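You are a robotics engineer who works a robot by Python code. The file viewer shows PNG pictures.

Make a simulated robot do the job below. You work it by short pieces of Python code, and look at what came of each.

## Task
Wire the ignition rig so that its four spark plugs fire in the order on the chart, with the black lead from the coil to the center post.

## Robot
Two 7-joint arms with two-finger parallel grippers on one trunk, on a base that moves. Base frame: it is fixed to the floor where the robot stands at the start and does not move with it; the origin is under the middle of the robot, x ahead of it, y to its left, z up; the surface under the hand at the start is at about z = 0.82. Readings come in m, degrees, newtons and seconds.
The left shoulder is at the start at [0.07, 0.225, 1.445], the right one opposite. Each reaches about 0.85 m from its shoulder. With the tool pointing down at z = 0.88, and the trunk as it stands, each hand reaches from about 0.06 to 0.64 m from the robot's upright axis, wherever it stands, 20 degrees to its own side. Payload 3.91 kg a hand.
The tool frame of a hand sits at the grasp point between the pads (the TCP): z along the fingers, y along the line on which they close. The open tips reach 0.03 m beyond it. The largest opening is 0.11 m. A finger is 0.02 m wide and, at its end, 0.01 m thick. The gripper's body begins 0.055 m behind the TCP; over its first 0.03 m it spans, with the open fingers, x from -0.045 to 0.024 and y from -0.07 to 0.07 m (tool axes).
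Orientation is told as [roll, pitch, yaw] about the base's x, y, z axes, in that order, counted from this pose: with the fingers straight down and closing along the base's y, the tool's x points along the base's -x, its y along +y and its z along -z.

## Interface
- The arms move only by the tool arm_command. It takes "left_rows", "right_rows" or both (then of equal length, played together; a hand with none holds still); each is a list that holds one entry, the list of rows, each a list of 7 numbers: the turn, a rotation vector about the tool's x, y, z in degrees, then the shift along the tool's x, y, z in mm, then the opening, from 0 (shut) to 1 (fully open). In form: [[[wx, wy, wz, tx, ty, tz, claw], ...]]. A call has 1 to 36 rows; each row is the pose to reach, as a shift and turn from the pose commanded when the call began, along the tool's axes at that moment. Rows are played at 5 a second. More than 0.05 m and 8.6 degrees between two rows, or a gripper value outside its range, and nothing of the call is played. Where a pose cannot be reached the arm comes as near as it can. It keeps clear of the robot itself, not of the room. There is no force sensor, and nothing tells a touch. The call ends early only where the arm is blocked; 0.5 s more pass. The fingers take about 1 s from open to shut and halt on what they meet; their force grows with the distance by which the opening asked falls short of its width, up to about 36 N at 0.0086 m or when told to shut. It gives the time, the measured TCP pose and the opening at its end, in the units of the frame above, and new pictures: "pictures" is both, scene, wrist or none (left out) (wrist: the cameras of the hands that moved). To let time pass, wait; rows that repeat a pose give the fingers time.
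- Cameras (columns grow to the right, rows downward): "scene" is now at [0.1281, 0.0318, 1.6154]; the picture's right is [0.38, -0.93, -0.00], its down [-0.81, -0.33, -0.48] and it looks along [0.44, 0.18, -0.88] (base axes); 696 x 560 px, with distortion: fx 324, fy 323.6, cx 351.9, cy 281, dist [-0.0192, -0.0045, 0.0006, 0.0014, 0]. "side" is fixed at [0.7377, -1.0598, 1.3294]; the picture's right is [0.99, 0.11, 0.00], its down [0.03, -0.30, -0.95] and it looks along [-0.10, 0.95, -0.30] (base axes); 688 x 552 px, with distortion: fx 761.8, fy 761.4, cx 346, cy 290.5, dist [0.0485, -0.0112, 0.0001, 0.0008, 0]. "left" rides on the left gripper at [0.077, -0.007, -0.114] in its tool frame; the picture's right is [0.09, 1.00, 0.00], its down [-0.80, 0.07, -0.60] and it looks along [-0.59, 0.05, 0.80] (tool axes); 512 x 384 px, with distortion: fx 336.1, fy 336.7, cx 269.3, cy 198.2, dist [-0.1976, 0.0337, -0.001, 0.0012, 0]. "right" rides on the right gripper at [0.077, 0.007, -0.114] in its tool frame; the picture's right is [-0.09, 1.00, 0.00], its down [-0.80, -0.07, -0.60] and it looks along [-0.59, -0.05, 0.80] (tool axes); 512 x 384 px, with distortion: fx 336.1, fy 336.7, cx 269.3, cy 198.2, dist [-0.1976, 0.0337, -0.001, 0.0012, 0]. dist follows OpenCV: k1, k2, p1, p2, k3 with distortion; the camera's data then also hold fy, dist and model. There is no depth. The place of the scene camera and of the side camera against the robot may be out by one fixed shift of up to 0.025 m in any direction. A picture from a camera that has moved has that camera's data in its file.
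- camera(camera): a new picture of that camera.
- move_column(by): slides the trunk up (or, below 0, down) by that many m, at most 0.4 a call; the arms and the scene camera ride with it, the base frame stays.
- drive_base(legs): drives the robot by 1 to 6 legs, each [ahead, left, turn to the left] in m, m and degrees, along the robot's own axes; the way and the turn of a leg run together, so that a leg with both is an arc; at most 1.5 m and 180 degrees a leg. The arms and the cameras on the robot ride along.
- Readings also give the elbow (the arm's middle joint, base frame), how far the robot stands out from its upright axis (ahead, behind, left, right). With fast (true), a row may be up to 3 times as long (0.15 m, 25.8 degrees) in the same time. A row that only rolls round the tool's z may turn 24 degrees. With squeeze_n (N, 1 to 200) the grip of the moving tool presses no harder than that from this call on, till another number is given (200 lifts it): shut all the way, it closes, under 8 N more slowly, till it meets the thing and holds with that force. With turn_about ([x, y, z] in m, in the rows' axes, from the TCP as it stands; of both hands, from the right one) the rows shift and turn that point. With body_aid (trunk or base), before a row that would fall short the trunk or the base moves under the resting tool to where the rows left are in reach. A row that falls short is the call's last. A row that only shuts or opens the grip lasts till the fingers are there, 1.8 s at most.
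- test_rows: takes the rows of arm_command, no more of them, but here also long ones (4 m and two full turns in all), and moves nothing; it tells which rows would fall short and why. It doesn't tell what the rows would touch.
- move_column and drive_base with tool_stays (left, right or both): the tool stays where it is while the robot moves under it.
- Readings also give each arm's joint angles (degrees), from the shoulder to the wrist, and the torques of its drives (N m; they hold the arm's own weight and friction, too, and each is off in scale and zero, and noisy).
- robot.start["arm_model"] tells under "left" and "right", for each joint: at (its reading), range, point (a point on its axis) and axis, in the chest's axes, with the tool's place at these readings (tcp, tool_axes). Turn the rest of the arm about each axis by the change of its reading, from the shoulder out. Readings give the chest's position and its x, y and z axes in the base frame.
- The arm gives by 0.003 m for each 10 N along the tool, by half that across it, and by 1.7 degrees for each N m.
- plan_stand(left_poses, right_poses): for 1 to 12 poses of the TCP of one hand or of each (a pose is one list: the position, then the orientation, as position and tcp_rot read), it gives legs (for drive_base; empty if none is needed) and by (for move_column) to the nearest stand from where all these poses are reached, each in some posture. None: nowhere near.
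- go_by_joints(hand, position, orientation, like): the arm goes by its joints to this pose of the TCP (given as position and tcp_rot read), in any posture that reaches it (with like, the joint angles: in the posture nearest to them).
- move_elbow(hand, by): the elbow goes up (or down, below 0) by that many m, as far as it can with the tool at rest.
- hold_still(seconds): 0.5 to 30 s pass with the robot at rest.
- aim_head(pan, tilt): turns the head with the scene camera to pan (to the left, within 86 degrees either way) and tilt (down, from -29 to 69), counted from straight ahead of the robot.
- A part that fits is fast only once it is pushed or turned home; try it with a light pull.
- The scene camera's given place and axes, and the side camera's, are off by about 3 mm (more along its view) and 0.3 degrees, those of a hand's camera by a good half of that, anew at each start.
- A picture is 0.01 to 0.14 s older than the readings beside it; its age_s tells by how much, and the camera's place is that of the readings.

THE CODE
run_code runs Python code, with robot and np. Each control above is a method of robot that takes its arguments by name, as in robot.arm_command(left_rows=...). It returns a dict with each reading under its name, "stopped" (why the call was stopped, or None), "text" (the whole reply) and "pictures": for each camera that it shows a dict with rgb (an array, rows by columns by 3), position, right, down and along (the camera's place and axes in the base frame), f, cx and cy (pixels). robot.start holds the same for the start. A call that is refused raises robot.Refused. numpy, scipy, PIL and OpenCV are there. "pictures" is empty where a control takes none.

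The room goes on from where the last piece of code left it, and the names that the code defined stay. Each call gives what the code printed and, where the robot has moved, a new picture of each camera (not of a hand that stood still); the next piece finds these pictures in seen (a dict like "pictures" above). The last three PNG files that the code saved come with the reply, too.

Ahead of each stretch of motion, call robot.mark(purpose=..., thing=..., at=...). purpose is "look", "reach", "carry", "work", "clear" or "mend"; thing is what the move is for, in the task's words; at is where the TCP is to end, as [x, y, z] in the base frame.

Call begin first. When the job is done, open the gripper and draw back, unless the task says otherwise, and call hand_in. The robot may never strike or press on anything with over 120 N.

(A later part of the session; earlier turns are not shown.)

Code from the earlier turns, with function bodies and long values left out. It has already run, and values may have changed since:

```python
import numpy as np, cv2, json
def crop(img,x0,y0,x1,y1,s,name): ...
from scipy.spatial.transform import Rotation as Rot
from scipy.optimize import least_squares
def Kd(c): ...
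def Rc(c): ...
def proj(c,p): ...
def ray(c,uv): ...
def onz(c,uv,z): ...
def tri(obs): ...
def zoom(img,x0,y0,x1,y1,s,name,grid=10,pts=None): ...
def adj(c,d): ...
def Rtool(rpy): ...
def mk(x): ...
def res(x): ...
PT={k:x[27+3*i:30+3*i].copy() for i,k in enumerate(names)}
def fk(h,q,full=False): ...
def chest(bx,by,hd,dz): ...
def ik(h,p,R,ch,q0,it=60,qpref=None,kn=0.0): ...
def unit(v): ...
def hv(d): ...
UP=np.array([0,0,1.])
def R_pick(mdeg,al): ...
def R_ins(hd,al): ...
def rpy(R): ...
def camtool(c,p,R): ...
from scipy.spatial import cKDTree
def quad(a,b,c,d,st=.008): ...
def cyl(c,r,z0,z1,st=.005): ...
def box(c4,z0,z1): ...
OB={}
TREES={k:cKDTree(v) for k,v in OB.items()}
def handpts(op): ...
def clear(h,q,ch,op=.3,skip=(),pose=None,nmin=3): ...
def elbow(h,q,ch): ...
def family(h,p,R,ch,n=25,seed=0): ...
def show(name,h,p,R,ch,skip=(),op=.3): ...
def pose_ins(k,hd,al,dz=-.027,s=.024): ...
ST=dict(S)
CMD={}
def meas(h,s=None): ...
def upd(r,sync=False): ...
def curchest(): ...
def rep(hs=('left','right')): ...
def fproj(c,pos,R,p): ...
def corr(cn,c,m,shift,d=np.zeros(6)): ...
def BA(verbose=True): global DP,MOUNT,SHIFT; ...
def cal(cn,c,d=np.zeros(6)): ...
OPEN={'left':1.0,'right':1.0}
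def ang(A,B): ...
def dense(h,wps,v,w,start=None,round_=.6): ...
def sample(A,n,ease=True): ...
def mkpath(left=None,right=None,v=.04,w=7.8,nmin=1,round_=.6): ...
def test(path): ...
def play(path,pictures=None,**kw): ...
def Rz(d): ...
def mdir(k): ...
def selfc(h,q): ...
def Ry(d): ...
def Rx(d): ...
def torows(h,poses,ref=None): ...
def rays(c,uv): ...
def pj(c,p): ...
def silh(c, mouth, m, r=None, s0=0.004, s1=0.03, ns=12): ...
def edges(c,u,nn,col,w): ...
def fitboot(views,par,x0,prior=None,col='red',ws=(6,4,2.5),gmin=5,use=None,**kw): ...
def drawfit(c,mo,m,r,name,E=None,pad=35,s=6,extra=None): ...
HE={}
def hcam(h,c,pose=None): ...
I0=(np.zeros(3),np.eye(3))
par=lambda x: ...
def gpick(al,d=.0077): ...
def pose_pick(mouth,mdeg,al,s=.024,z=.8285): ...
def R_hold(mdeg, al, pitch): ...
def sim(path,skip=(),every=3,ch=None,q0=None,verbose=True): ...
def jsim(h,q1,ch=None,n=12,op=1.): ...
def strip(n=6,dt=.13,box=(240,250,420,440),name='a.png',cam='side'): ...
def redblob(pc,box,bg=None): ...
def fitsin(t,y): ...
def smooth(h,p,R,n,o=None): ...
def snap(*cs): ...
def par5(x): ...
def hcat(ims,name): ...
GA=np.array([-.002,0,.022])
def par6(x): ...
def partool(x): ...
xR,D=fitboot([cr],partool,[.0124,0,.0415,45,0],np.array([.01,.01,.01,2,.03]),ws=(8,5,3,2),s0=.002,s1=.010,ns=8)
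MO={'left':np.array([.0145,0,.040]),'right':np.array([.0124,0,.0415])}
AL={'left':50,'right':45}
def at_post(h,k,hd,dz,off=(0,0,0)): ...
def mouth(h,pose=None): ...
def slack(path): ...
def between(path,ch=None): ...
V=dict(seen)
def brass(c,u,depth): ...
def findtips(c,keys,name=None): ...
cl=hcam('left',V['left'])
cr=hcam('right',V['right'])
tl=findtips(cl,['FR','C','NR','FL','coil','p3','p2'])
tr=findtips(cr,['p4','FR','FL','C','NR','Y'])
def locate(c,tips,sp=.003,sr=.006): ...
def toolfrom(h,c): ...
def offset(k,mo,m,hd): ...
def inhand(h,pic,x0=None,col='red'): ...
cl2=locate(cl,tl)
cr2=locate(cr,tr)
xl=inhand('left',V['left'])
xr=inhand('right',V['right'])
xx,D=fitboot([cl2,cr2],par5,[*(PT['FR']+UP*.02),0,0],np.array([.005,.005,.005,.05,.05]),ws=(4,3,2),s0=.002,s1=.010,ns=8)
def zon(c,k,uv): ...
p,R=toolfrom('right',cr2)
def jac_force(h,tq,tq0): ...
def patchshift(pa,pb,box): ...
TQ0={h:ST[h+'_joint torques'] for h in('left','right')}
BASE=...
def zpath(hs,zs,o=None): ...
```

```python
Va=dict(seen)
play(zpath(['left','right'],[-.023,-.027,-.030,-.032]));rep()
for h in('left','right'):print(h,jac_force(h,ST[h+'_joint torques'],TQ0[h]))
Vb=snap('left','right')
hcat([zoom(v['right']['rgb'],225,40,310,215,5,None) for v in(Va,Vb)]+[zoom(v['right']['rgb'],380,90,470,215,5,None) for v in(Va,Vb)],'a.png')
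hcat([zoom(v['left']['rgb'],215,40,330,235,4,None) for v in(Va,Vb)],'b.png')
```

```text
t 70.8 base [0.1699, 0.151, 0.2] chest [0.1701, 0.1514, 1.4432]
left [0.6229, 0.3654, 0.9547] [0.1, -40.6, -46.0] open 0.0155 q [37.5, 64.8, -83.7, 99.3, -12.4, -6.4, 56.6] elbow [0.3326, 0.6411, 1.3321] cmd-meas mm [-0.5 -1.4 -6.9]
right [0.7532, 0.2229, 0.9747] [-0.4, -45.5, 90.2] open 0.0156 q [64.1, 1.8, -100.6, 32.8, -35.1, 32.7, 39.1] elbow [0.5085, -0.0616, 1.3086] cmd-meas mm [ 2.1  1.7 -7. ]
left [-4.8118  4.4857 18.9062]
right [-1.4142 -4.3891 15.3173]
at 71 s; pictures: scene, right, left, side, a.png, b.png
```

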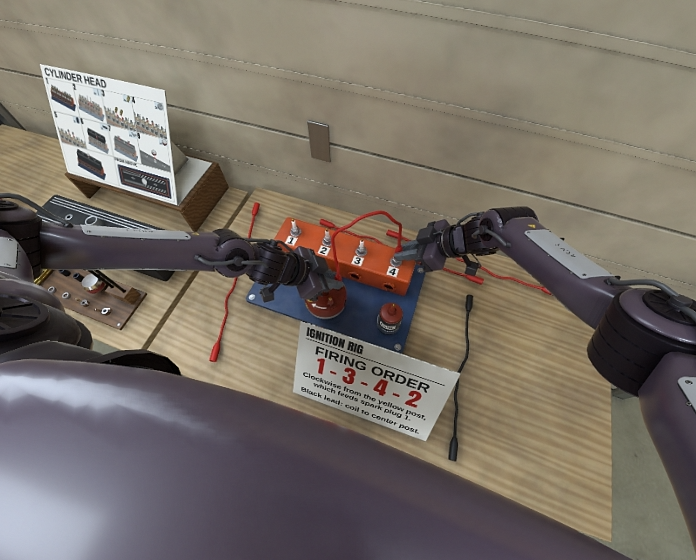

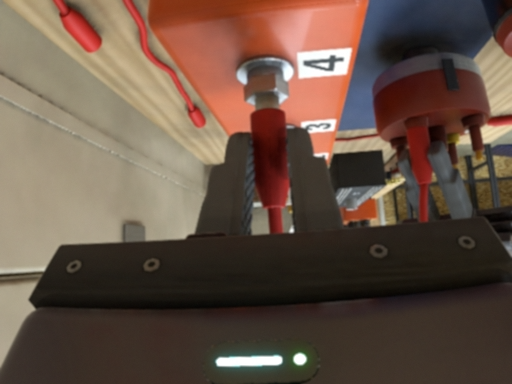

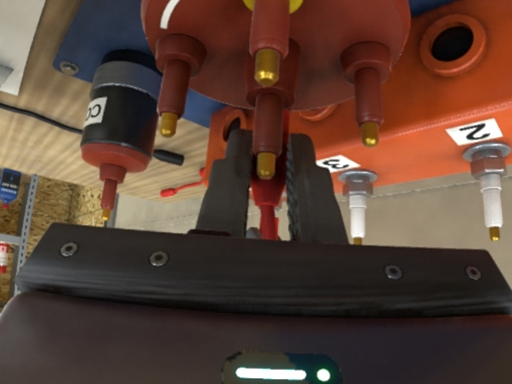

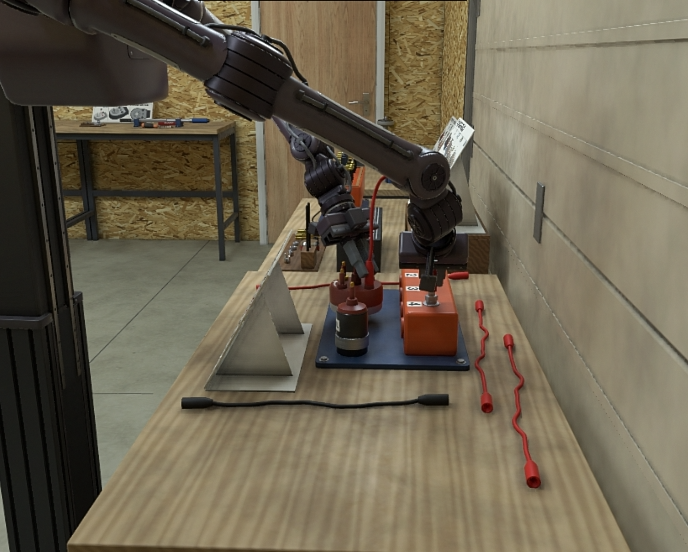

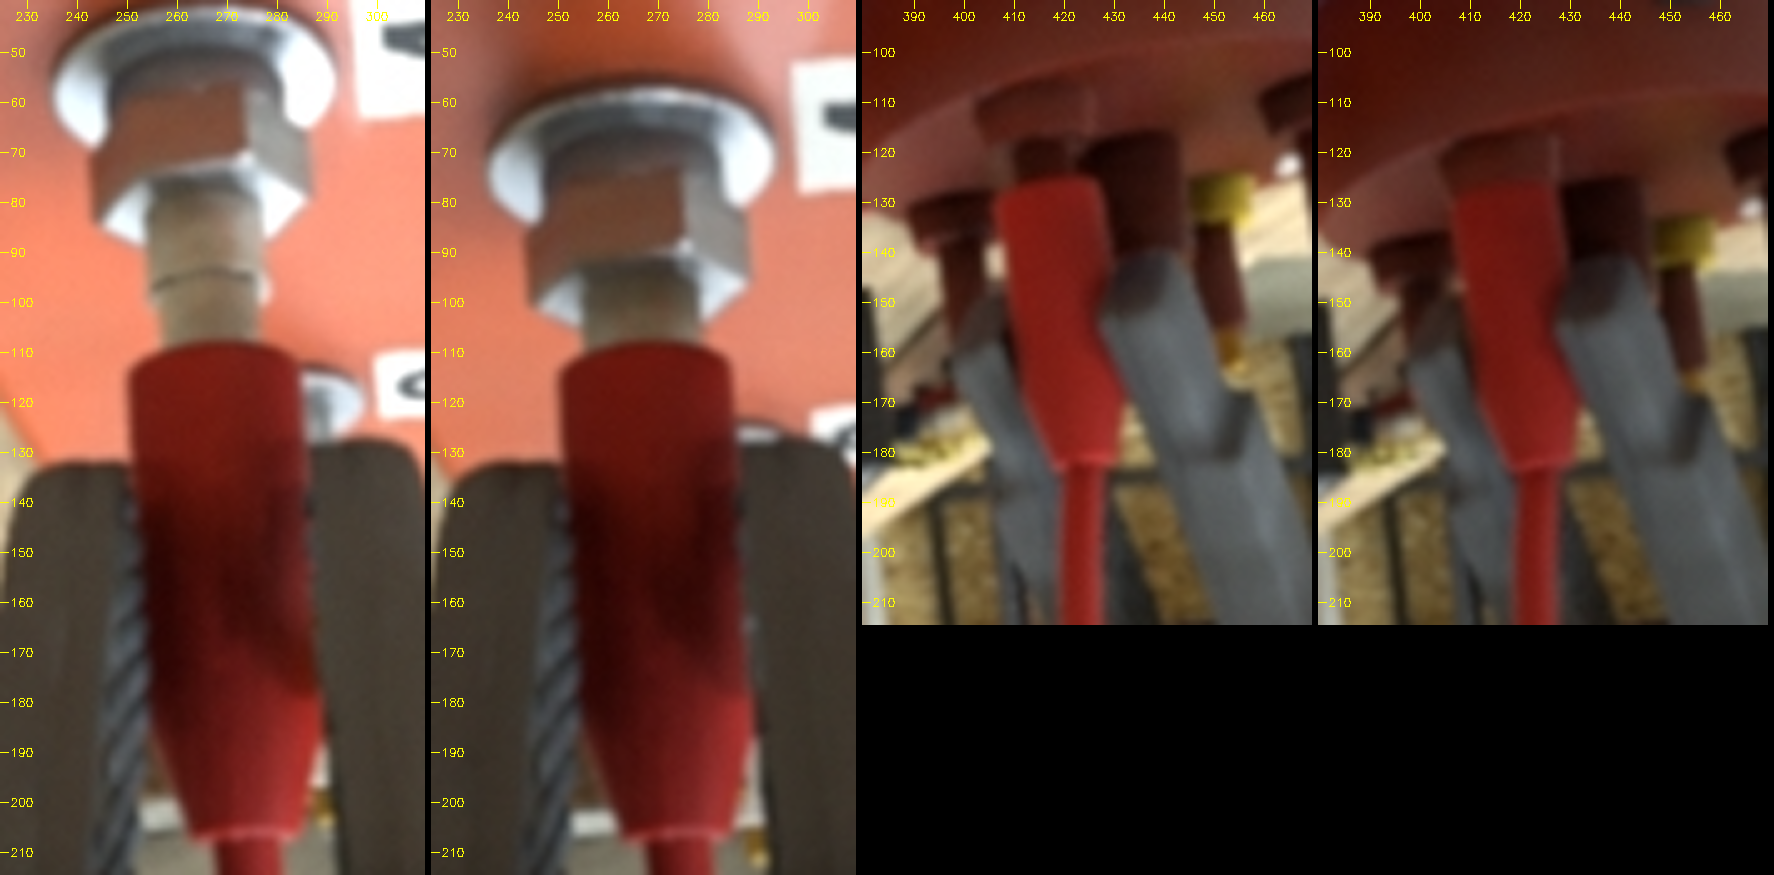

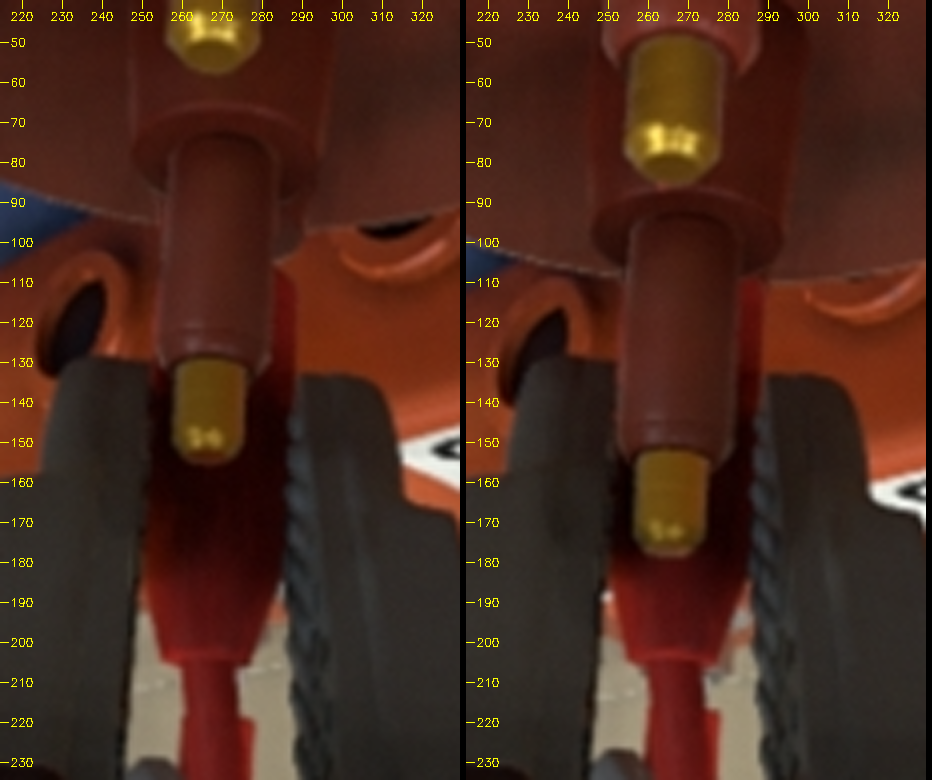

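```python
play(zpath(['left','right'],[-.034,-.036]));rep()
for h in('left','right'):print(h,jac_force(h,ST[h+'_joint torques'],TQ0[h]))
Vc=snap('left','right')
def track(pa,pb,box,m=14):
    a=pa['rgb'].astype(np.float32)[box[1]:box[3],box[0]:box[2]];x0,y0=max(box[0]-m,0),max(box[1]-m,0)
    b=pb['rgb'].astype(np.float32)[y0:box[3]+m,x0:box[2]+m];s=5
    r=cv2.matchTemplate(cv2.resize(b,None,fx=s,fy=s,interpolation=cv2.INTER_CUBIC),cv2.resize(a,None,fx=s,fy=s,interpolation=cv2.INTER_CUBIC),cv2.TM_CCOEFF_NORMED)
    _,mx,_,l=cv2.minMaxLoc(r);return round(l[0]/s+x0-box[0],1),round(l[1]/s+y0-box[1],1),round(mx,2)
print('R hex',track(Vb['right'],Vc['right'],(238,56,292,100)),'R neck',track(Vb['right'],Vc['right'],(262,195,286,215)))
print('L C tip',track(Vb['left'],Vc['left'],(257,145,278,180)),'L neck',track(Vb['left'],Vc['left'],(255,195,280,215)))
hcat([zoom(v['right']['rgb'],225,40,310,215,5,None) for v in(Vb,Vc)]+[zoom(v['right']['rgb'],380,90,470,215,5,None) for v in(Vb,Vc)],'a.png')
```

```text
t 71.4 base [0.1699, 0.151, 0.2] chest [0.1688, 0.1529, 1.4425]
left [0.6228, 0.3654, 0.9546] [0.2, -40.7, -46.1] open 0.0155 q [37.4, 64.5, -83.6, 98.8, -12.2, -6.1, 56.5] elbow [0.3332, 0.6415, 1.3291] cmd-meas mm [ -0.4  -1.4 -10.8]
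right [0.7531, 0.2228, 0.9745] [-0.5, -45.8, 90.4] open 0.0156 q [63.9, 0.9, -101.1, 31.1, -34.8, 33.8, 39.0] elbow [0.5057, -0.0566, 1.3076] cmd-meas mm [  2.2   1.8 -10.8]
left [-7.1161  6.5484 26.1866]
right [-1.8689 -5.5608 22.1458]
R hex (0.2, 0.4, 0.99) R neck (-0.2, 0.0, 1.0)
L C tip (0.2, 0.4, 0.99) L neck (0.0, -0.2, 0.99)
at 71 s; pictures: scene, side, a.png
```

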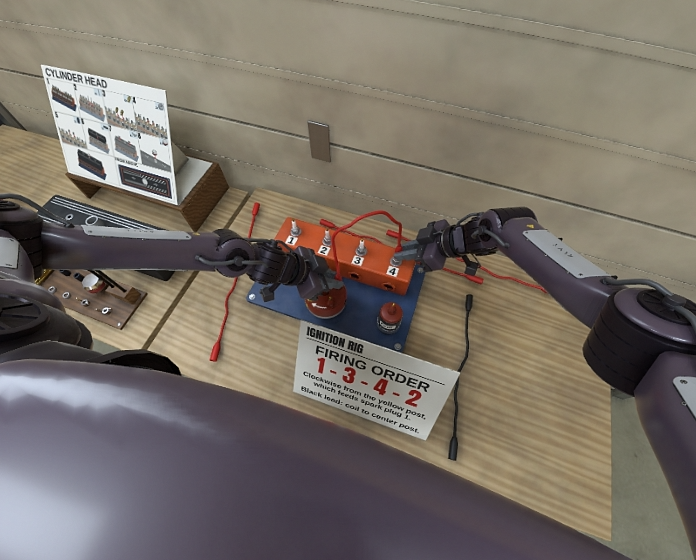

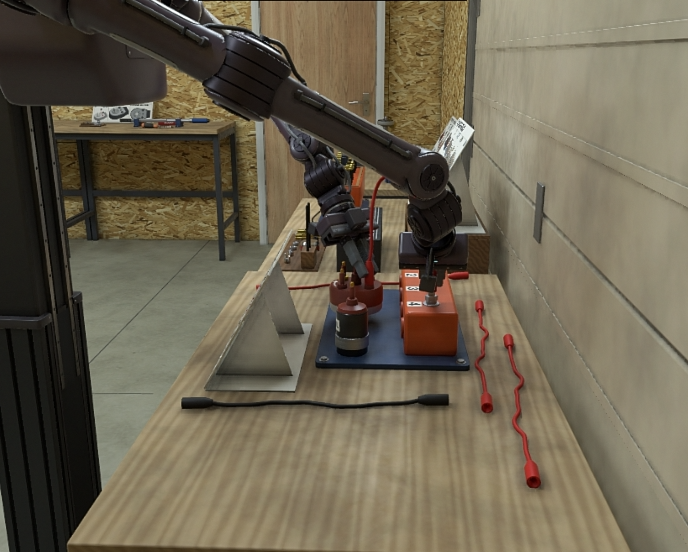

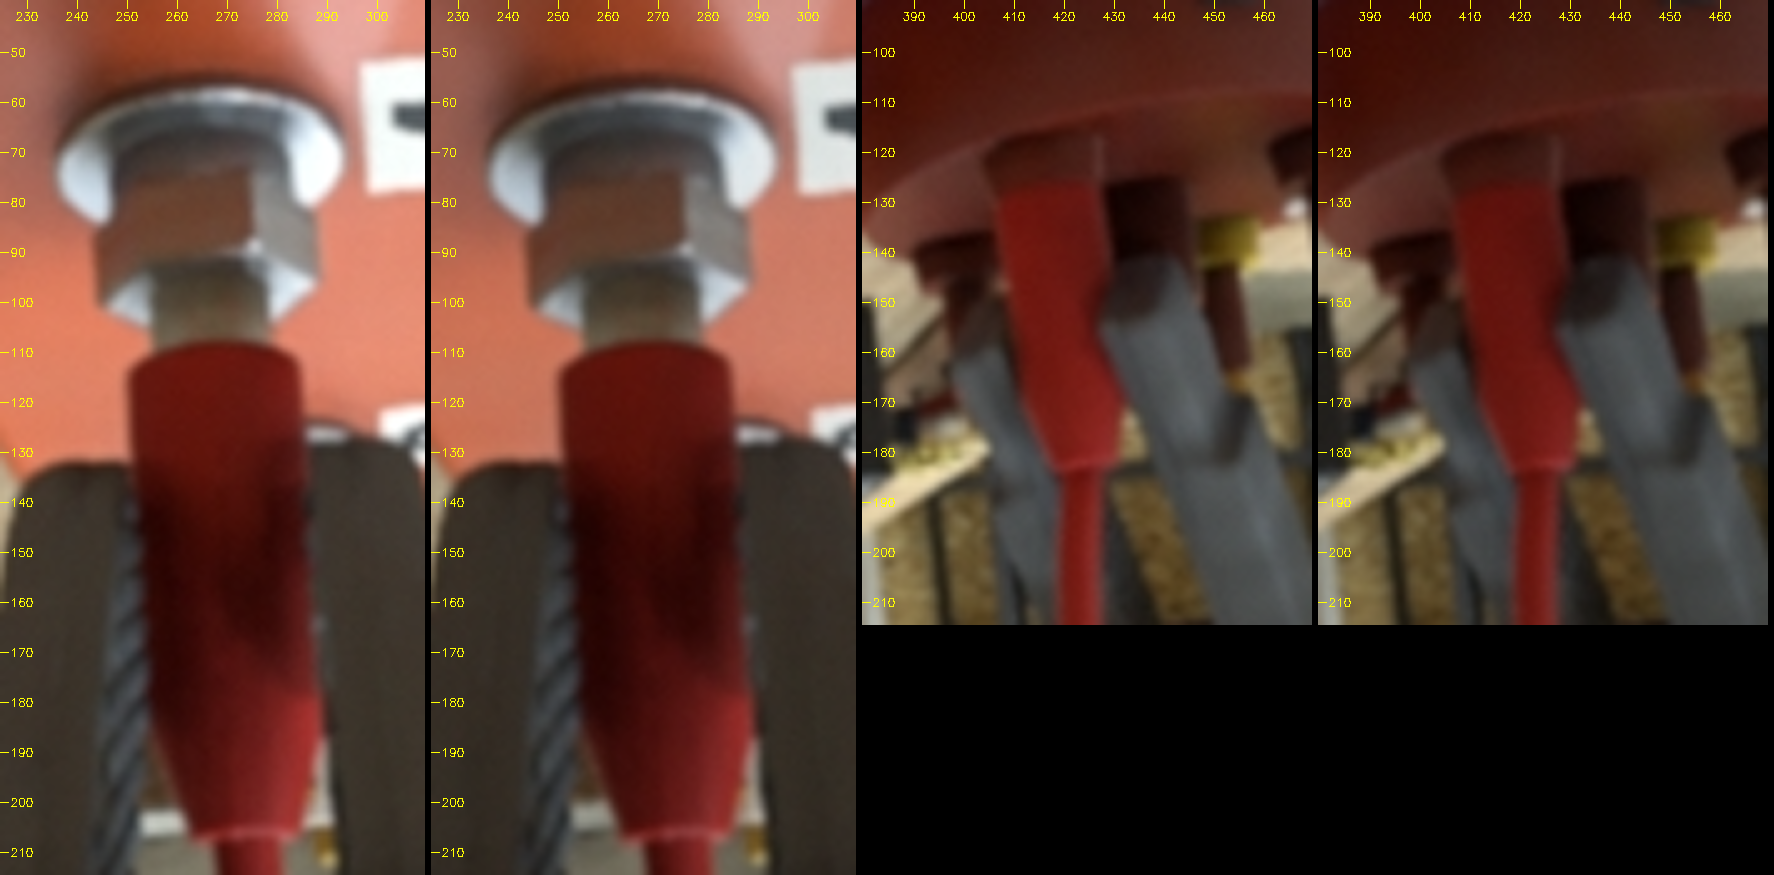

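```python
robot.mark(purpose='work',thing='light pull on the seated red lead boots',at=list(BASE['left'][0]-UP*.023))
play(zpath(['left','right'],[-.031,-.026,-.023]));rep()
for h in('left','right'):print(h,jac_force(h,ST[h+'_joint torques'],TQ0[h]))
Vd=snap('left','right')
print('R hex',track(Vb['right'],Vd['right'],(238,56,292,100)),'R neck',track(Vb['right'],Vd['right'],(262,195,286,215)))
print('L C tip',track(Vb['left'],Vd['left'],(257,145,278,180)),'L neck',track(Vb['left'],Vd['left'],(255,195,280,215)))
hcat([zoom(v['right']['rgb'],225,40,310,215,5,None) for v in(Vb,Vd)]+[zoom(v['right']['rgb'],380,90,470,215,5,None) for v in(Vb,Vd)],'a.png')
```

```text
t 72.3 base [0.17, 0.151, 0.2] chest [0.1763, 0.1539, 1.4422]
left [0.6233, 0.3652, 0.9549] [-0.2, -39.9, -45.8] open 0.0155 q [37.4, 65.4, -83.4, 100.5, -13.0, -7.2, 56.9] elbow [0.3271, 0.6416, 1.3281] cmd-meas mm [-0.9 -1.2  1.9]
right [0.7534, 0.2232, 0.9748] [0.1, -44.8, 89.7] open 0.0156 q [64.4, 3.4, -99.6, 36.1, -36.2, 30.5, 39.2] elbow [0.5103, -0.0737, 1.3085] cmd-meas mm [1.9 1.4 1.9]
left [-2.352   0.7877  0.271 ]
right [-1.4453 -1.0836 -2.5314]
R hex (-0.2, 0.6, 0.99) R neck (0.0, 0.0, 0.96)
L C tip (0.0, -1.0, 0.98) L neck (0.0, 0.2, 0.99)
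at 72 s; pictures: scene, side, a.png
```

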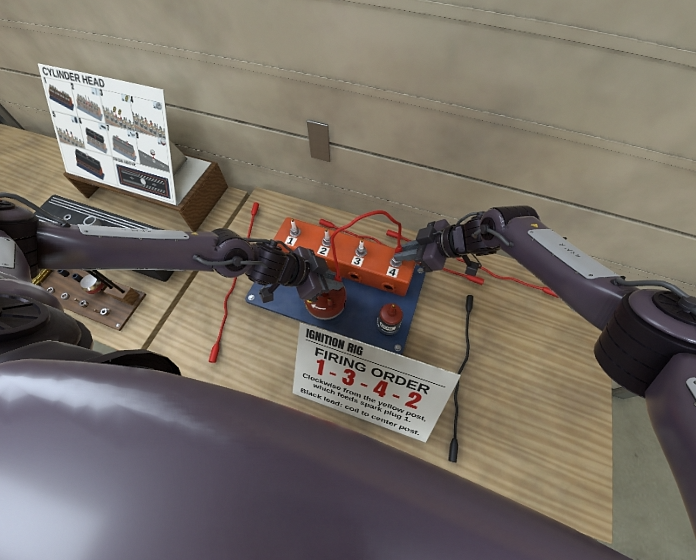

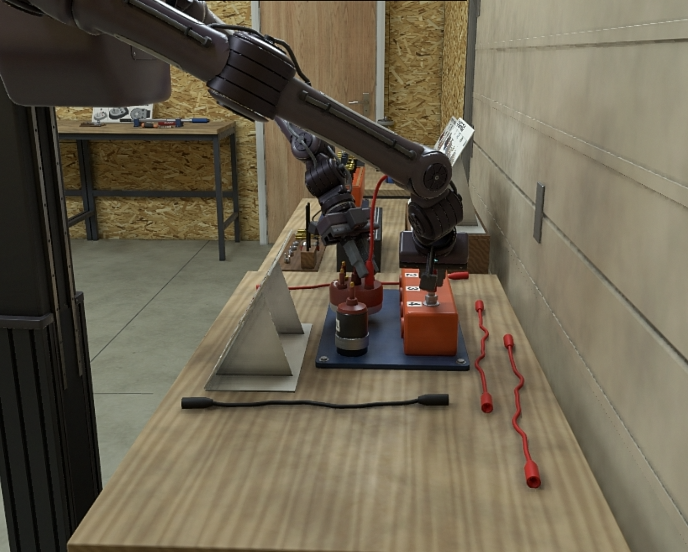

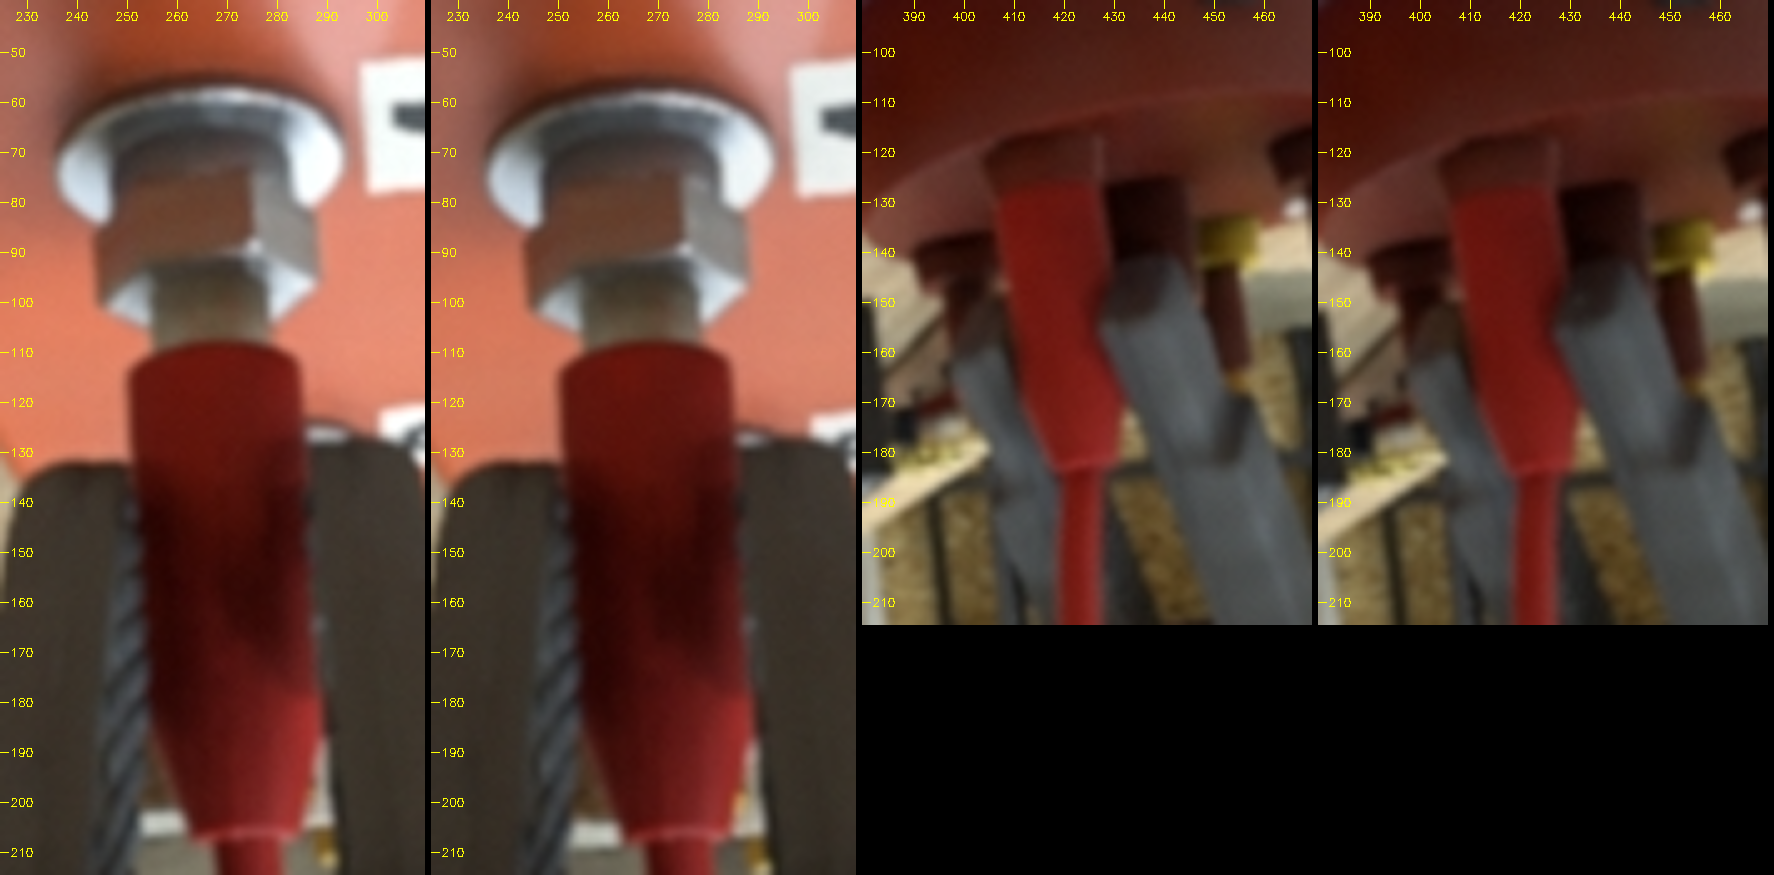

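```python
play(zpath(['left','right'],[-.0205]));rep()
for h in('left','right'):print(h,jac_force(h,ST[h+'_joint torques'],TQ0[h]))
Vd=snap('left','right')
print('R hex',track(Vb['right'],Vd['right'],(238,56,292,100)),'R neck',track(Vb['right'],Vd['right'],(262,195,286,215)))
print('L C tip',track(Vb['left'],Vd['left'],(257,145,278,180)),'L neck',track(Vb['left'],Vd['left'],(255,195,280,215)))
hcat([zoom(v['right']['rgb'],225,40,310,215,5,None) for v in(Vb,Vd)]+[zoom(v['right']['rgb'],380,90,470,215,5,None) for v in(Vb,Vd)],'a.png')
```

```text
t 72.6 base [0.17, 0.151, 0.2] chest [0.1786, 0.1522, 1.4419]
left [0.6234, 0.3651, 0.955] [-0.2, -39.7, -45.9] open 0.0155 q [37.4, 65.6, -83.4, 100.9, -13.2, -7.6, 56.9] elbow [0.3292, 0.6425, 1.3327] cmd-meas mm [-1.  -1.1  4.3]
right [0.7534, 0.2234, 0.9751] [0.4, -44.5, 89.7] open 0.0156 q [64.6, 3.9, -99.4, 37.2, -36.5, 29.5, 39.5] elbow [0.5109, -0.0727, 1.3098] cmd-meas mm [1.9 1.2 4.1]
left [ 0.1007  0.0526 -8.845 ]
right [-1.9672 -2.275  -8.1976]
R hex (-0.2, 0.6, 0.99) R neck (0.0, 0.0, 0.93)
L C tip (0.0, -1.8, 0.98) L neck (0.0, 0.4, 0.99)
at 73 s; pictures: scene, side, a.png
```

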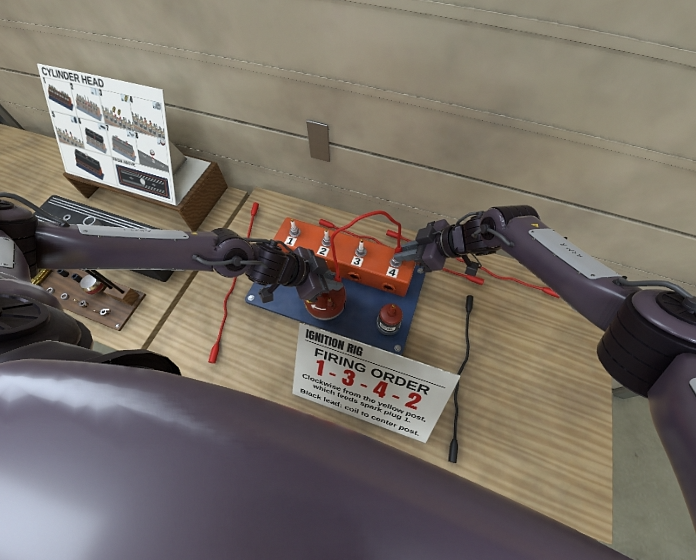

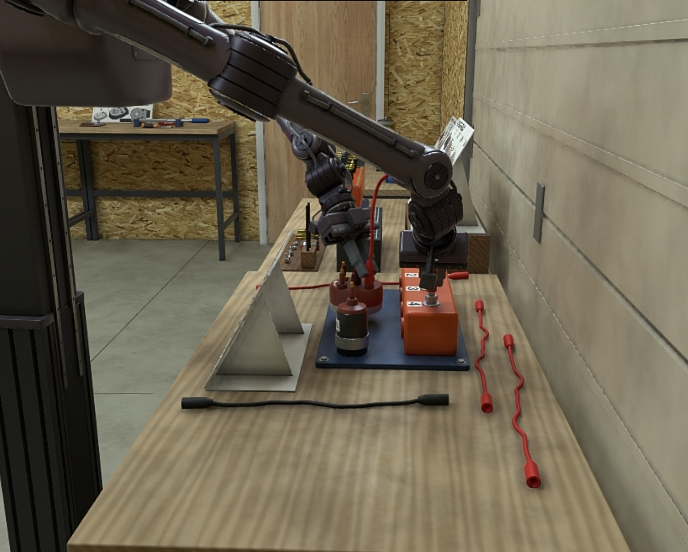

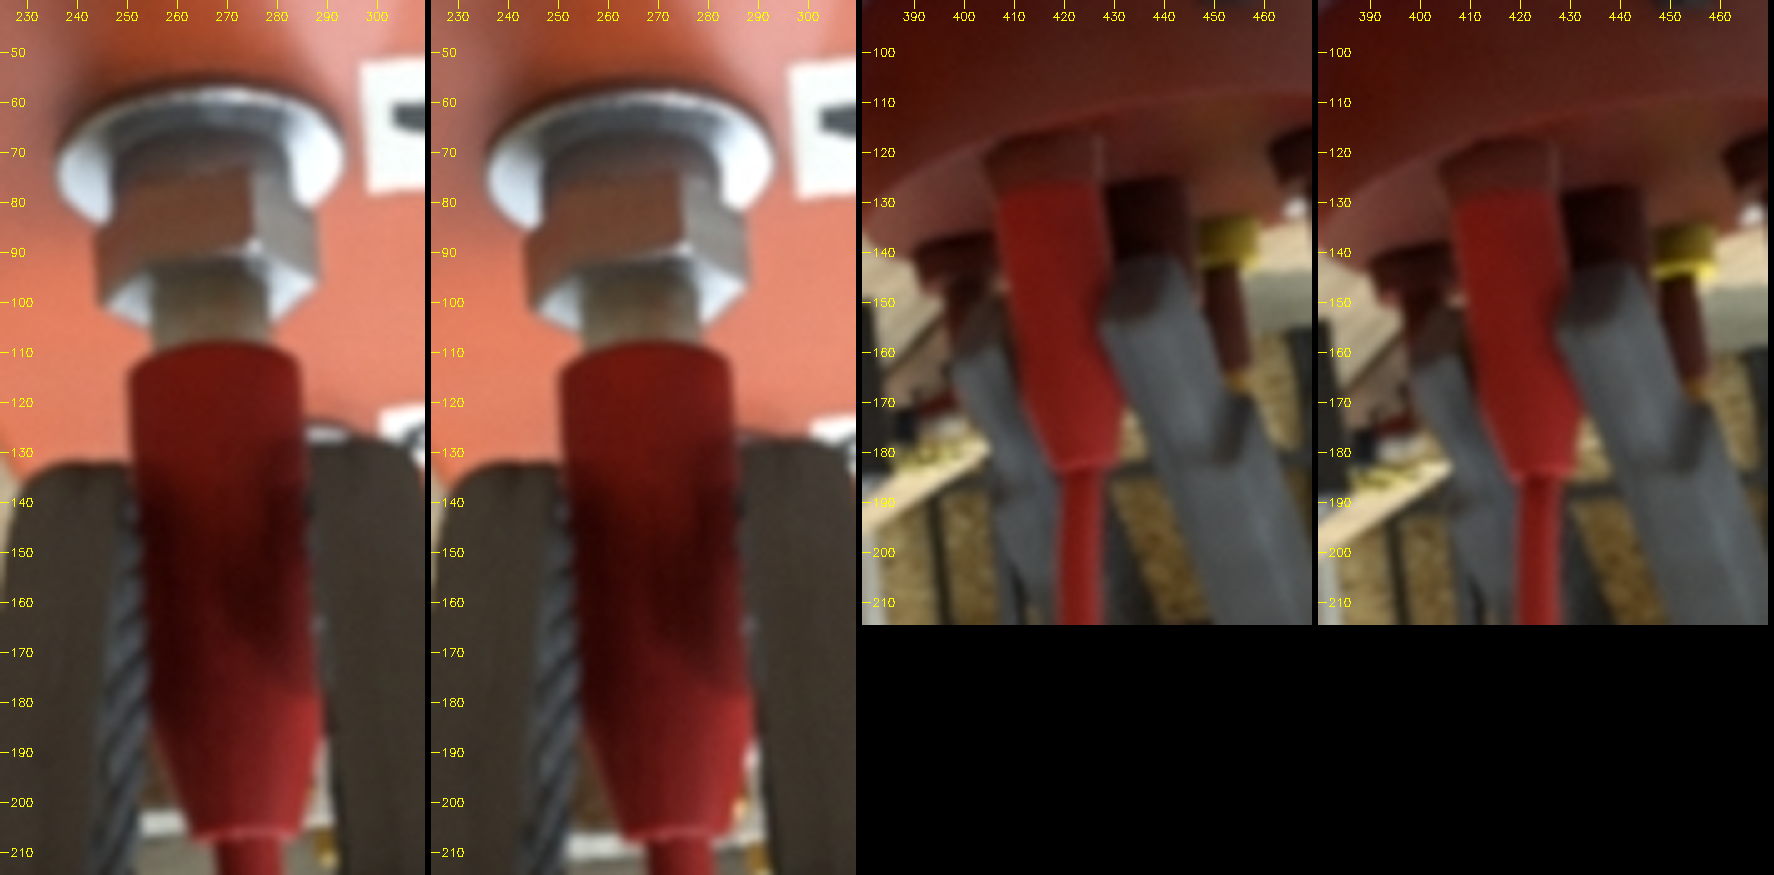

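```python
def archpts(a,b,L,n=60):
    A=PT[a]+UP*.021;B=PT[b]+UP*.021;t=np.linspace(0,1,n)[:,None]
    def cv(k): return (1-t)**3*A+3*(1-t)**2*t*(A+UP*k)+3*(1-t)*t**2*(B+UP*k)+t**3*B
    from scipy.optimize import brentq
    k=brentq(lambda k:np.linalg.norm(np.diff(cv(k),axis=0),axis=1).sum()-L,0,1);return cv(k)
def addlead(a,b,L):
    for k in(a,b): OB[k]=np.vstack([cyl(PT[k],.0085,PT[k][2]-.026,PT[k][2]+.010,.003),cyl(PT[k],.0065,PT[k][2]+.010,PT[k][2]+.021,.003)]);TREES[k]=cKDTree(OB[k])
    OB['w'+a]=archpts(a,b,L);TREES['w'+a]=cKDTree(OB['w'+a]);print(a,b,'top',OB['w'+a][:,2].max())
OB['block']=box([(.708,.195),(.80,.199),(.78,.58),(.688,.575)],.83,.913);TREES['block']=cKDTree(OB['block'])
addlead('FR','p4',.43)
zoom(seen['scene']['rgb'],280,190,440,320,6,'a.png',pts=pj(cal('scene',seen['scene']),OB['wFR'][::3]))
for (bx,by,hd,dz) in[(.30,.15,0,0),(.30,.15,0,-.06),(.32,.2,0,-.05)]:
    ch=chest(bx,by,hd,dz);print('=====',bx,by,hd,dz)
    show('Dr','right',*pose_pick(PT['Dr_m'],-92,48),ch,('table',))
    show('Cr','right',*pose_pick(PT['Cr_m'],-92,45),ch,('table',))
    show('NR','right',*at_post('right','NR',86,-.026),ch,('NR','cap'),.26)
```

```text
FR p4 top 1.1552518862613719
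===== 0.3 0.15 0 0
Dr right [ 0.8829 -0.1621  0.8483] 0
Cr right [0.8403 0.0433 0.8491] 0
NR right [0.5787 0.3298 0.9532] 4
    [ -4.   4. -46.  89. -36. -40.  -6.] [ 0.36 -0.08  1.14] [('h:C', 0.018), ('h:FR', 0.019), ('h:chart', 0.023)]
    [ 15.  14. -69.  90. -30. -31.  18.] [ 0.45 -0.13  1.16] [('h:C', 0.018), ('h:FR', 0.019), ('h:chart', 0.023)]
    [-24. -19. -22.  90. -32. -55. -46.] [0.27 0.03 1.18] [('h:C', 0.018), ('h:FR', 0.019), ('a:chart', 0.022)]
    [  57.    9. -119.   91.   -7.  -19.   62.] [ 0.62 -0.11  1.28] [('h:C', 0.018), ('h:FR', 0.019), ('h:chart', 0.023)]
===== 0.3 0.15 0 -0.06
Dr right [ 0.8829 -0.1621  0.8483] 2
    [ 53.  -8. 126.   7.  -2.  67. 122.] [ 0.61 -0.05  1.2 ] [('h:wall', 0.062), ('a:wall', 0.062), ('a:table', 0.101)]
    [ 49.  -2. -55.   7.   0. -74. -56.] [ 0.61 -0.05  1.2 ] [('h:wall', 0.062), ('a:wall', 0.062), ('a:table', 0.101)]
Cr right [0.8403 0.0433 0.8491] 0
NR right [0.5787 0.3298 0.9532] 3
    [ -3.   5. -46.  99. -44. -47.   6.] [ 0.37 -0.09  1.08] [('h:C', 0.018), ('h:FR', 0.019), ('h:chart', 0.023)]
    [-27. -20. -25. 100. -34. -63. -41.] [0.26 0.04 1.13] [('a:chart', 0.011), ('h:C', 0.018), ('h:FR', 0.019)]
    [  65.   11. -117.  102.  -13.  -23.   69.] [ 0.64 -0.12  1.25] [('h:C', 0.018), ('h:FR', 0.019), ('h:chart', 0.023)]
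===== 0.32 0.2 0 -0.05
Dr right [ 0.8829 -0.1621  0.8483] 5
    [ 40.  11. -53.  28.   6. -79. -62.] [ 0.59 -0.07  1.18] [('h:wall', 0.061), ('a:wall', 0.062), ('a:table', 0.1)]
    [ 49.  -5. 141.   5. -33.  60.  91.] [ 0.61 -0.01  1.19] [('h:wall', 0.061), ('a:wall', 0.062), ('a:table', 0.101)]
    [ 44.  12. -58.  25. -18. -77. -39.] [ 0.61 -0.07  1.19] [('h:wall', 0.061), ('a:wall', 0.062), ('a:table', 0.101)]
    [ 45.  -1. -42.   6.  33. -66. -89.] [ 0.61 -0.01  1.19] [('h:wall', 0.061), ('a:wall', 0.062), ('a:table', 0.1)]
    [ 55.  -4. 108.   9.  33.  57. 156.] [ 0.63 -0.02  1.22] [('h:wall', 0.061), ('a:wall', 0.062), ('a:table', 0.101)]
Cr right [0.8403 0.0433 0.8491] 3
    [ 39.  -3. -58.  32.  -7. -92. -39.] [0.59 0.01 1.17] [('h:block', 0.03), ('a:block', 0.031), ('a:p4', 0.05)]
    [ 42. -19. -51.   5.  40. -78. -82.] [0.59 0.09 1.2 ] [('a:p4', 0.004), ('a:wFR', 0.008), ('h:block', 0.03)]
    [ 54. -21. 114.   9.  38.  70. 170.] [0.62 0.06 1.22] [('h:block', 0.03), ('a:block', 0.031), ('a:p4', 0.051)]
NR right [0.5787 0.3298 0.9532] 4
    [-10.  11. -41. 106. -46. -45.   4.] [ 0.36 -0.07  1.1 ] [('h:C', 0.018), ('h:FR', 0.019), ('h:chart', 0.023)]
    [-26.  -9. -23. 106. -50. -57. -22.] [0.28 0.03 1.12] [('h:C', 0.018), ('h:FR', 0.019), ('a:chart', 0.019)]
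    [-34. -21. -17. 106. -45. -64. -41.] [0.25 0.09 1.15] [('a:chart', 0.01), ('h:C', 0.018), ('h:FR', 0.019)]
    [  64.   20. -122.  109.   -7.  -24.   63.] [ 0.65 -0.11  1.26] [('h:C', 0.018), ('h:FR', 0.019), ('h:chart', 0.023)]
at 73 s; pictures: a.png
```

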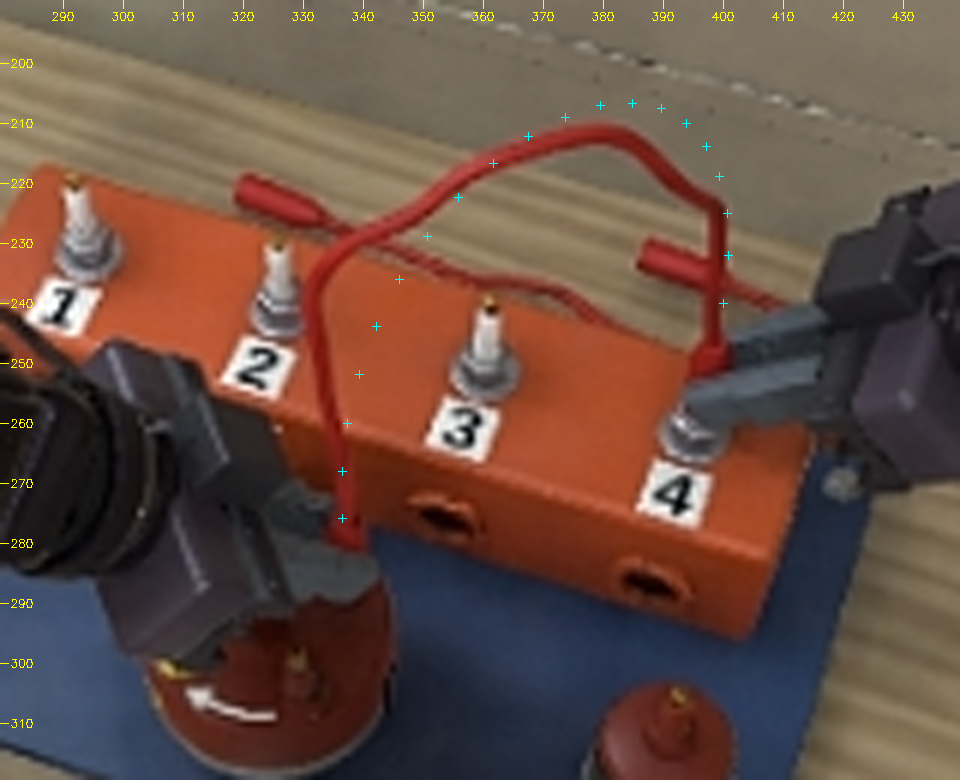

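```python
def pins(k,hd,al,dz=-.026,mo=None):
    R=R_ins(hd,al);a=np.radians(al)
    if mo is None: mo=gpick(al)+.024*np.array([np.cos(a),0,np.sin(a)])
    return PT[k]+UP*dz-R@mo,R
Ra=R_ins(-60,50)
KEY=[('Dr','right',pose_pick(PT['Dr_m'],-92,48),[50,15,-70,40,-30,-60,-30],('table',)),
('Cr','right',pose_pick(PT['Cr_m'],-92,40),[50,5,-70,40,-20,-80,-25],('table',)),
('Kf','right',pose_pick(PT['Kf_m'],7,45),[30,30,-80,80,0,-20,-90],('table',)),
('NR','right',pins('NR',86,48),[60,15,-120,100,-7,-20,63],('NR','cap')),
('coil','right',pins('coil',95,45),[60,25,-120,100,-7,-20,63],('coil',)),
('p3','right',pins('p3',135,40),[75,0,-133,50,-13,54,53],('p3',)),
('air','left',(np.array([.64,-.1,1.05])-Ra@GA,Ra),[54,-4,-85,69,-33,-32,70],()),
('p2','left',pins('p2',-80,50,mo=MO['left']),[50,50,-85,80,-30,20,30],('p2',)),
('C','left',pins('C',-88,50,mo=MO['left']),[50,60,-85,90,-30,20,20],('C',)),
('FL','left',pins('FL',-60,50,mo=MO['left']),[40,65,-85,100,-10,0,50],('FL',))]
for b in[(.33,.22,0,-.1),(.31,.2,10,-.08),(.29,.2,20,-.08),(.29,.2,20,-.03)]:
    ch=chest(*b);print('==',b)
    for n,h,ps,q0,sk in KEY:
        q,e=ik(h,*ps,ch,q0,80);print('  ',n,np.round(q),'e%.3f'%e,np.round(elbow(h,q,ch),2),'self%.2f'%selfc(h,q),clear(h,q,ch,.26,sk))
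```

```text
== (0.33, 0.22, 0, -0.1)
   Dr [ 43.  23. -52.  43. -45. -85. -20.] e0.000 [ 0.6  -0.11  1.15] self0.01 [('h:wall', 0.061), ('a:wall', 0.062), ('a:table', 0.1)]
   Cr [  31.    8.  -43.   58.  -32. -103.  -25.] e0.000 [ 0.57 -0.03  1.1 ] self-0.01 [('h:block', 0.045), ('a:block', 0.046), ('a:p4', 0.061)]
   Kf [  26.   58.  -91.  108.   26.  -42. -115.] e0.000 [ 0.48 -0.25  1.19] self0.10 [('a:chart', 0.051), ('a:table', 0.108), ('h:chart', 0.109)]
   NR [  69.   24. -117.  120.  -18.  -29.   71.] e0.000 [ 0.66 -0.11  1.24] self0.09 [('h:C', 0.018), ('h:FR', 0.019), ('h:chart', 0.023)]
   coil [  82.   54. -127.  126.  -18.   -1.   50.] e0.000 [ 0.59 -0.24  1.31] self0.10 [('h:coilb', 0.026), ('h:chart', 0.063), ('h:block', 0.074)]
   p3 [  89.    2. -132.   66.  -13.   56.   49.] e0.000 [0.7  0.   1.33] self0.11 [('h:wFR', 0.005), ('h:p4', 0.006), ('h:block', 0.034)]
   air [ 47. -16. -77.  89. -58. -61.  92.] e0.000 [0.61 0.34 1.16] self0.08 [('a:wFR', -0.009), ('h:chart', 0.089), ('a:chart', 0.121)]
   p2 [ 55.  77. -82. 109. -43.  16.  39.] e0.000 [0.47 0.73 1.3 ] self0.11 [('h:block', 0.036), ('h:p1', 0.043), ('h:p3', 0.077)]
   C [ 45.  86. -86. 131. -35.   5.  33.] e0.000 [0.43 0.74 1.32] self0.11 [('h:FR', 0.005), ('h:Y', 0.012), ('h:NR', 0.012)]
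   FL [ 35.  92. -89. 133. -11.  -6.  46.] e0.000 [0.41 0.74 1.34] self0.10 [('h:C', 0.006), ('h:Y', 0.011), ('h:cap', 0.02)]
== (0.31, 0.2, 10, -0.08)
   Dr [ 37.  29. -45.  43. -46. -84. -16.] e0.000 [ 0.61 -0.11  1.16] self0.01 [('h:wall', 0.061), ('a:wall', 0.062), ('a:table', 0.1)]
   Cr [  28.   13.  -36.   58.  -30. -102.  -23.] e0.000 [ 0.58 -0.04  1.11] self-0.01 [('h:block', 0.045), ('a:block', 0.046), ('a:p4', 0.061)]
   Kf [  21.   60.  -90.  106.   33.  -43. -111.] e0.000 [ 0.52 -0.25  1.21] self0.10 [('a:chart', 0.054), ('a:table', 0.108), ('h:chart', 0.109)]
   NR [  67.   30. -119.  118.  -12.  -31.   70.] e0.000 [ 0.68 -0.1   1.25] self0.09 [('h:C', 0.018), ('h:FR', 0.019), ('h:chart', 0.023)]
   coil [  79.   60. -129.  126.  -12.   -4.   49.] e0.000 [ 0.62 -0.23  1.32] self0.10 [('h:coilb', 0.026), ('h:chart', 0.063), ('h:block', 0.074)]
   p3 [  87.   11. -133.   68.  -12.   53.   48.] e0.000 [ 0.72 -0.    1.34] self0.11 [('h:wFR', 0.005), ('h:p4', 0.006), ('h:block', 0.034)]
   air [ 49. -19. -83.  85. -52. -53.  85.] e0.000 [0.57 0.36 1.19] self0.08 [('a:wFR', 0.045), ('h:chart', 0.089), ('a:chart', 0.121)]
   p2 [ 63.  58. -86.  93. -50.  19.  33.] e0.000 [0.45 0.7  1.29] self0.11 [('h:block', 0.036), ('h:p1', 0.043), ('h:p3', 0.077)]
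   C [ 52.  70. -87. 118. -44.   9.  31.] e0.000 [0.39 0.72 1.29] self0.11 [('h:FR', 0.005), ('h:Y', 0.012), ('h:NR', 0.012)]
   FL [ 43.  77. -87. 122. -24.  -4.  46.] e0.000 [0.35 0.73 1.3 ] self0.10 [('h:C', 0.006), ('h:Y', 0.011), ('h:cap', 0.02)]
== (0.29, 0.2, 20, -0.08)
   Dr [ 29.  38. -34.  47. -51. -83. -12.] e0.000 [ 0.62 -0.11  1.16] self0.01 [('h:wall', 0.061), ('a:wall', 0.062), ('a:table', 0.1)]
   Cr [  20.   20.  -25.   65.  -30. -103.  -25.] e0.000 [ 0.57 -0.04  1.1 ] self-0.01 [('h:block', 0.045), ('a:block', 0.046), ('a:p4', 0.061)]
   Kf [  16.   67.  -89.  107.   38.  -43. -105.] e0.000 [ 0.56 -0.23  1.23] self0.10 [('a:chart', 0.057), ('a:table', 0.108), ('h:chart', 0.109)]
   NR [  68.   41. -121.  122.   -6.  -32.   69.] e0.000 [ 0.7  -0.08  1.27] self0.09 [('h:C', 0.018), ('h:FR', 0.019), ('h:chart', 0.023)]
   coil [  79.   74. -132.  128.   -9.   -3.   45.] e0.000 [ 0.62 -0.22  1.33] self0.10 [('h:coilb', 0.026), ('h:chart', 0.063), ('h:block', 0.074)]
   p3 [  89.   25. -134.   74.  -12.   51.   48.] e0.000 [ 0.73 -0.    1.35] self0.11 [('h:wFR', 0.005), ('h:p4', 0.006), ('h:block', 0.034)]
   air [ 30. -21. -77.  82. -43. -59.  53.] e0.031 [0.45 0.37 1.13] self0.06 [('a:chart', 0.049), ('h:chart', 0.07), ('a:wFR', 0.124)]
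   p2 [ 68.  38. -89.  78. -55.  22.  29.] e0.000 [0.44 0.67 1.28] self0.11 [('h:block', 0.036), ('h:p1', 0.043), ('h:p3', 0.077)]
   C [ 59.  52. -88. 107. -52.  10.  30.] e0.000 [0.37 0.7  1.26] self0.11 [('h:FR', 0.005), ('h:Y', 0.012), ('h:NR', 0.012)]
   FL [ 51.  60. -86. 112. -35.  -3.  47.] e0.000 [0.32 0.71 1.26] self0.10 [('h:C', 0.006), ('h:Y', 0.011), ('h:cap', 0.02)]
== (0.29, 0.2, 20, -0.03)
   Dr [ 34.  33. -46.  32. -38. -72. -18.] e0.000 [ 0.63 -0.07  1.21] self0.03 [('h:wall', 0.061), ('a:wall', 0.062), ('a:table', 0.1)]
   Cr [ 25.  19. -33.  51. -28. -93. -22.] e0.000 [ 0.59 -0.02  1.16] self0.00 [('h:block', 0.045), ('a:block', 0.046), ('a:p4', 0.061)]
   Kf [  14.   60.  -89.   95.   38.  -39. -103.] e0.000 [ 0.56 -0.21  1.25] self0.10 [('a:chart', 0.055), ('a:table', 0.108), ('h:chart', 0.109)]
   NR [  63.   37. -124.  114.    1.  -29.   63.] e0.000 [ 0.7  -0.07  1.29] self0.09 [('h:C', 0.018), ('h:FR', 0.019), ('h:chart', 0.023)]
   coil [  72.   66. -134.  120.   -1.   -2.   44.] e0.000 [ 0.64 -0.2   1.36] self0.10 [('h:coilb', 0.026), ('h:chart', 0.063), ('h:block', 0.074)]
   p3 [  81.   22. -134.   66.   -9.   52.   46.] e0.000 [0.73 0.02 1.36] self0.11 [('h:wFR', 0.005), ('h:p4', 0.006), ('h:block', 0.034)]
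   air [ 18. -21. -75.  77. -25. -60.  27.] e0.024 [0.41 0.35 1.16] self0.04 [('h:chart', 0.079), ('a:chart', 0.091), ('a:wFR', 0.161)]
   p2 [ 65.  34. -92.  70. -51.  23.  25.] e0.000 [0.45 0.66 1.31] self0.11 [('h:block', 0.036), ('h:p1', 0.043), ('h:p3', 0.077)]
   C [ 55.  48. -91.  99. -48.  10.  25.] e0.000 [0.37 0.69 1.29] self0.11 [('h:FR', 0.005), ('h:Y', 0.012), ('h:NR', 0.012)]
   FL [ 47.  56. -89. 105. -30.  -2.  42.] e0.000 [0.33 0.7  1.29] self0.10 [('h:C', 0.006), ('h:Y', 0.011), ('h:cap', 0.02)]
at 73 s; pictures: none, as the robot has not moved
```

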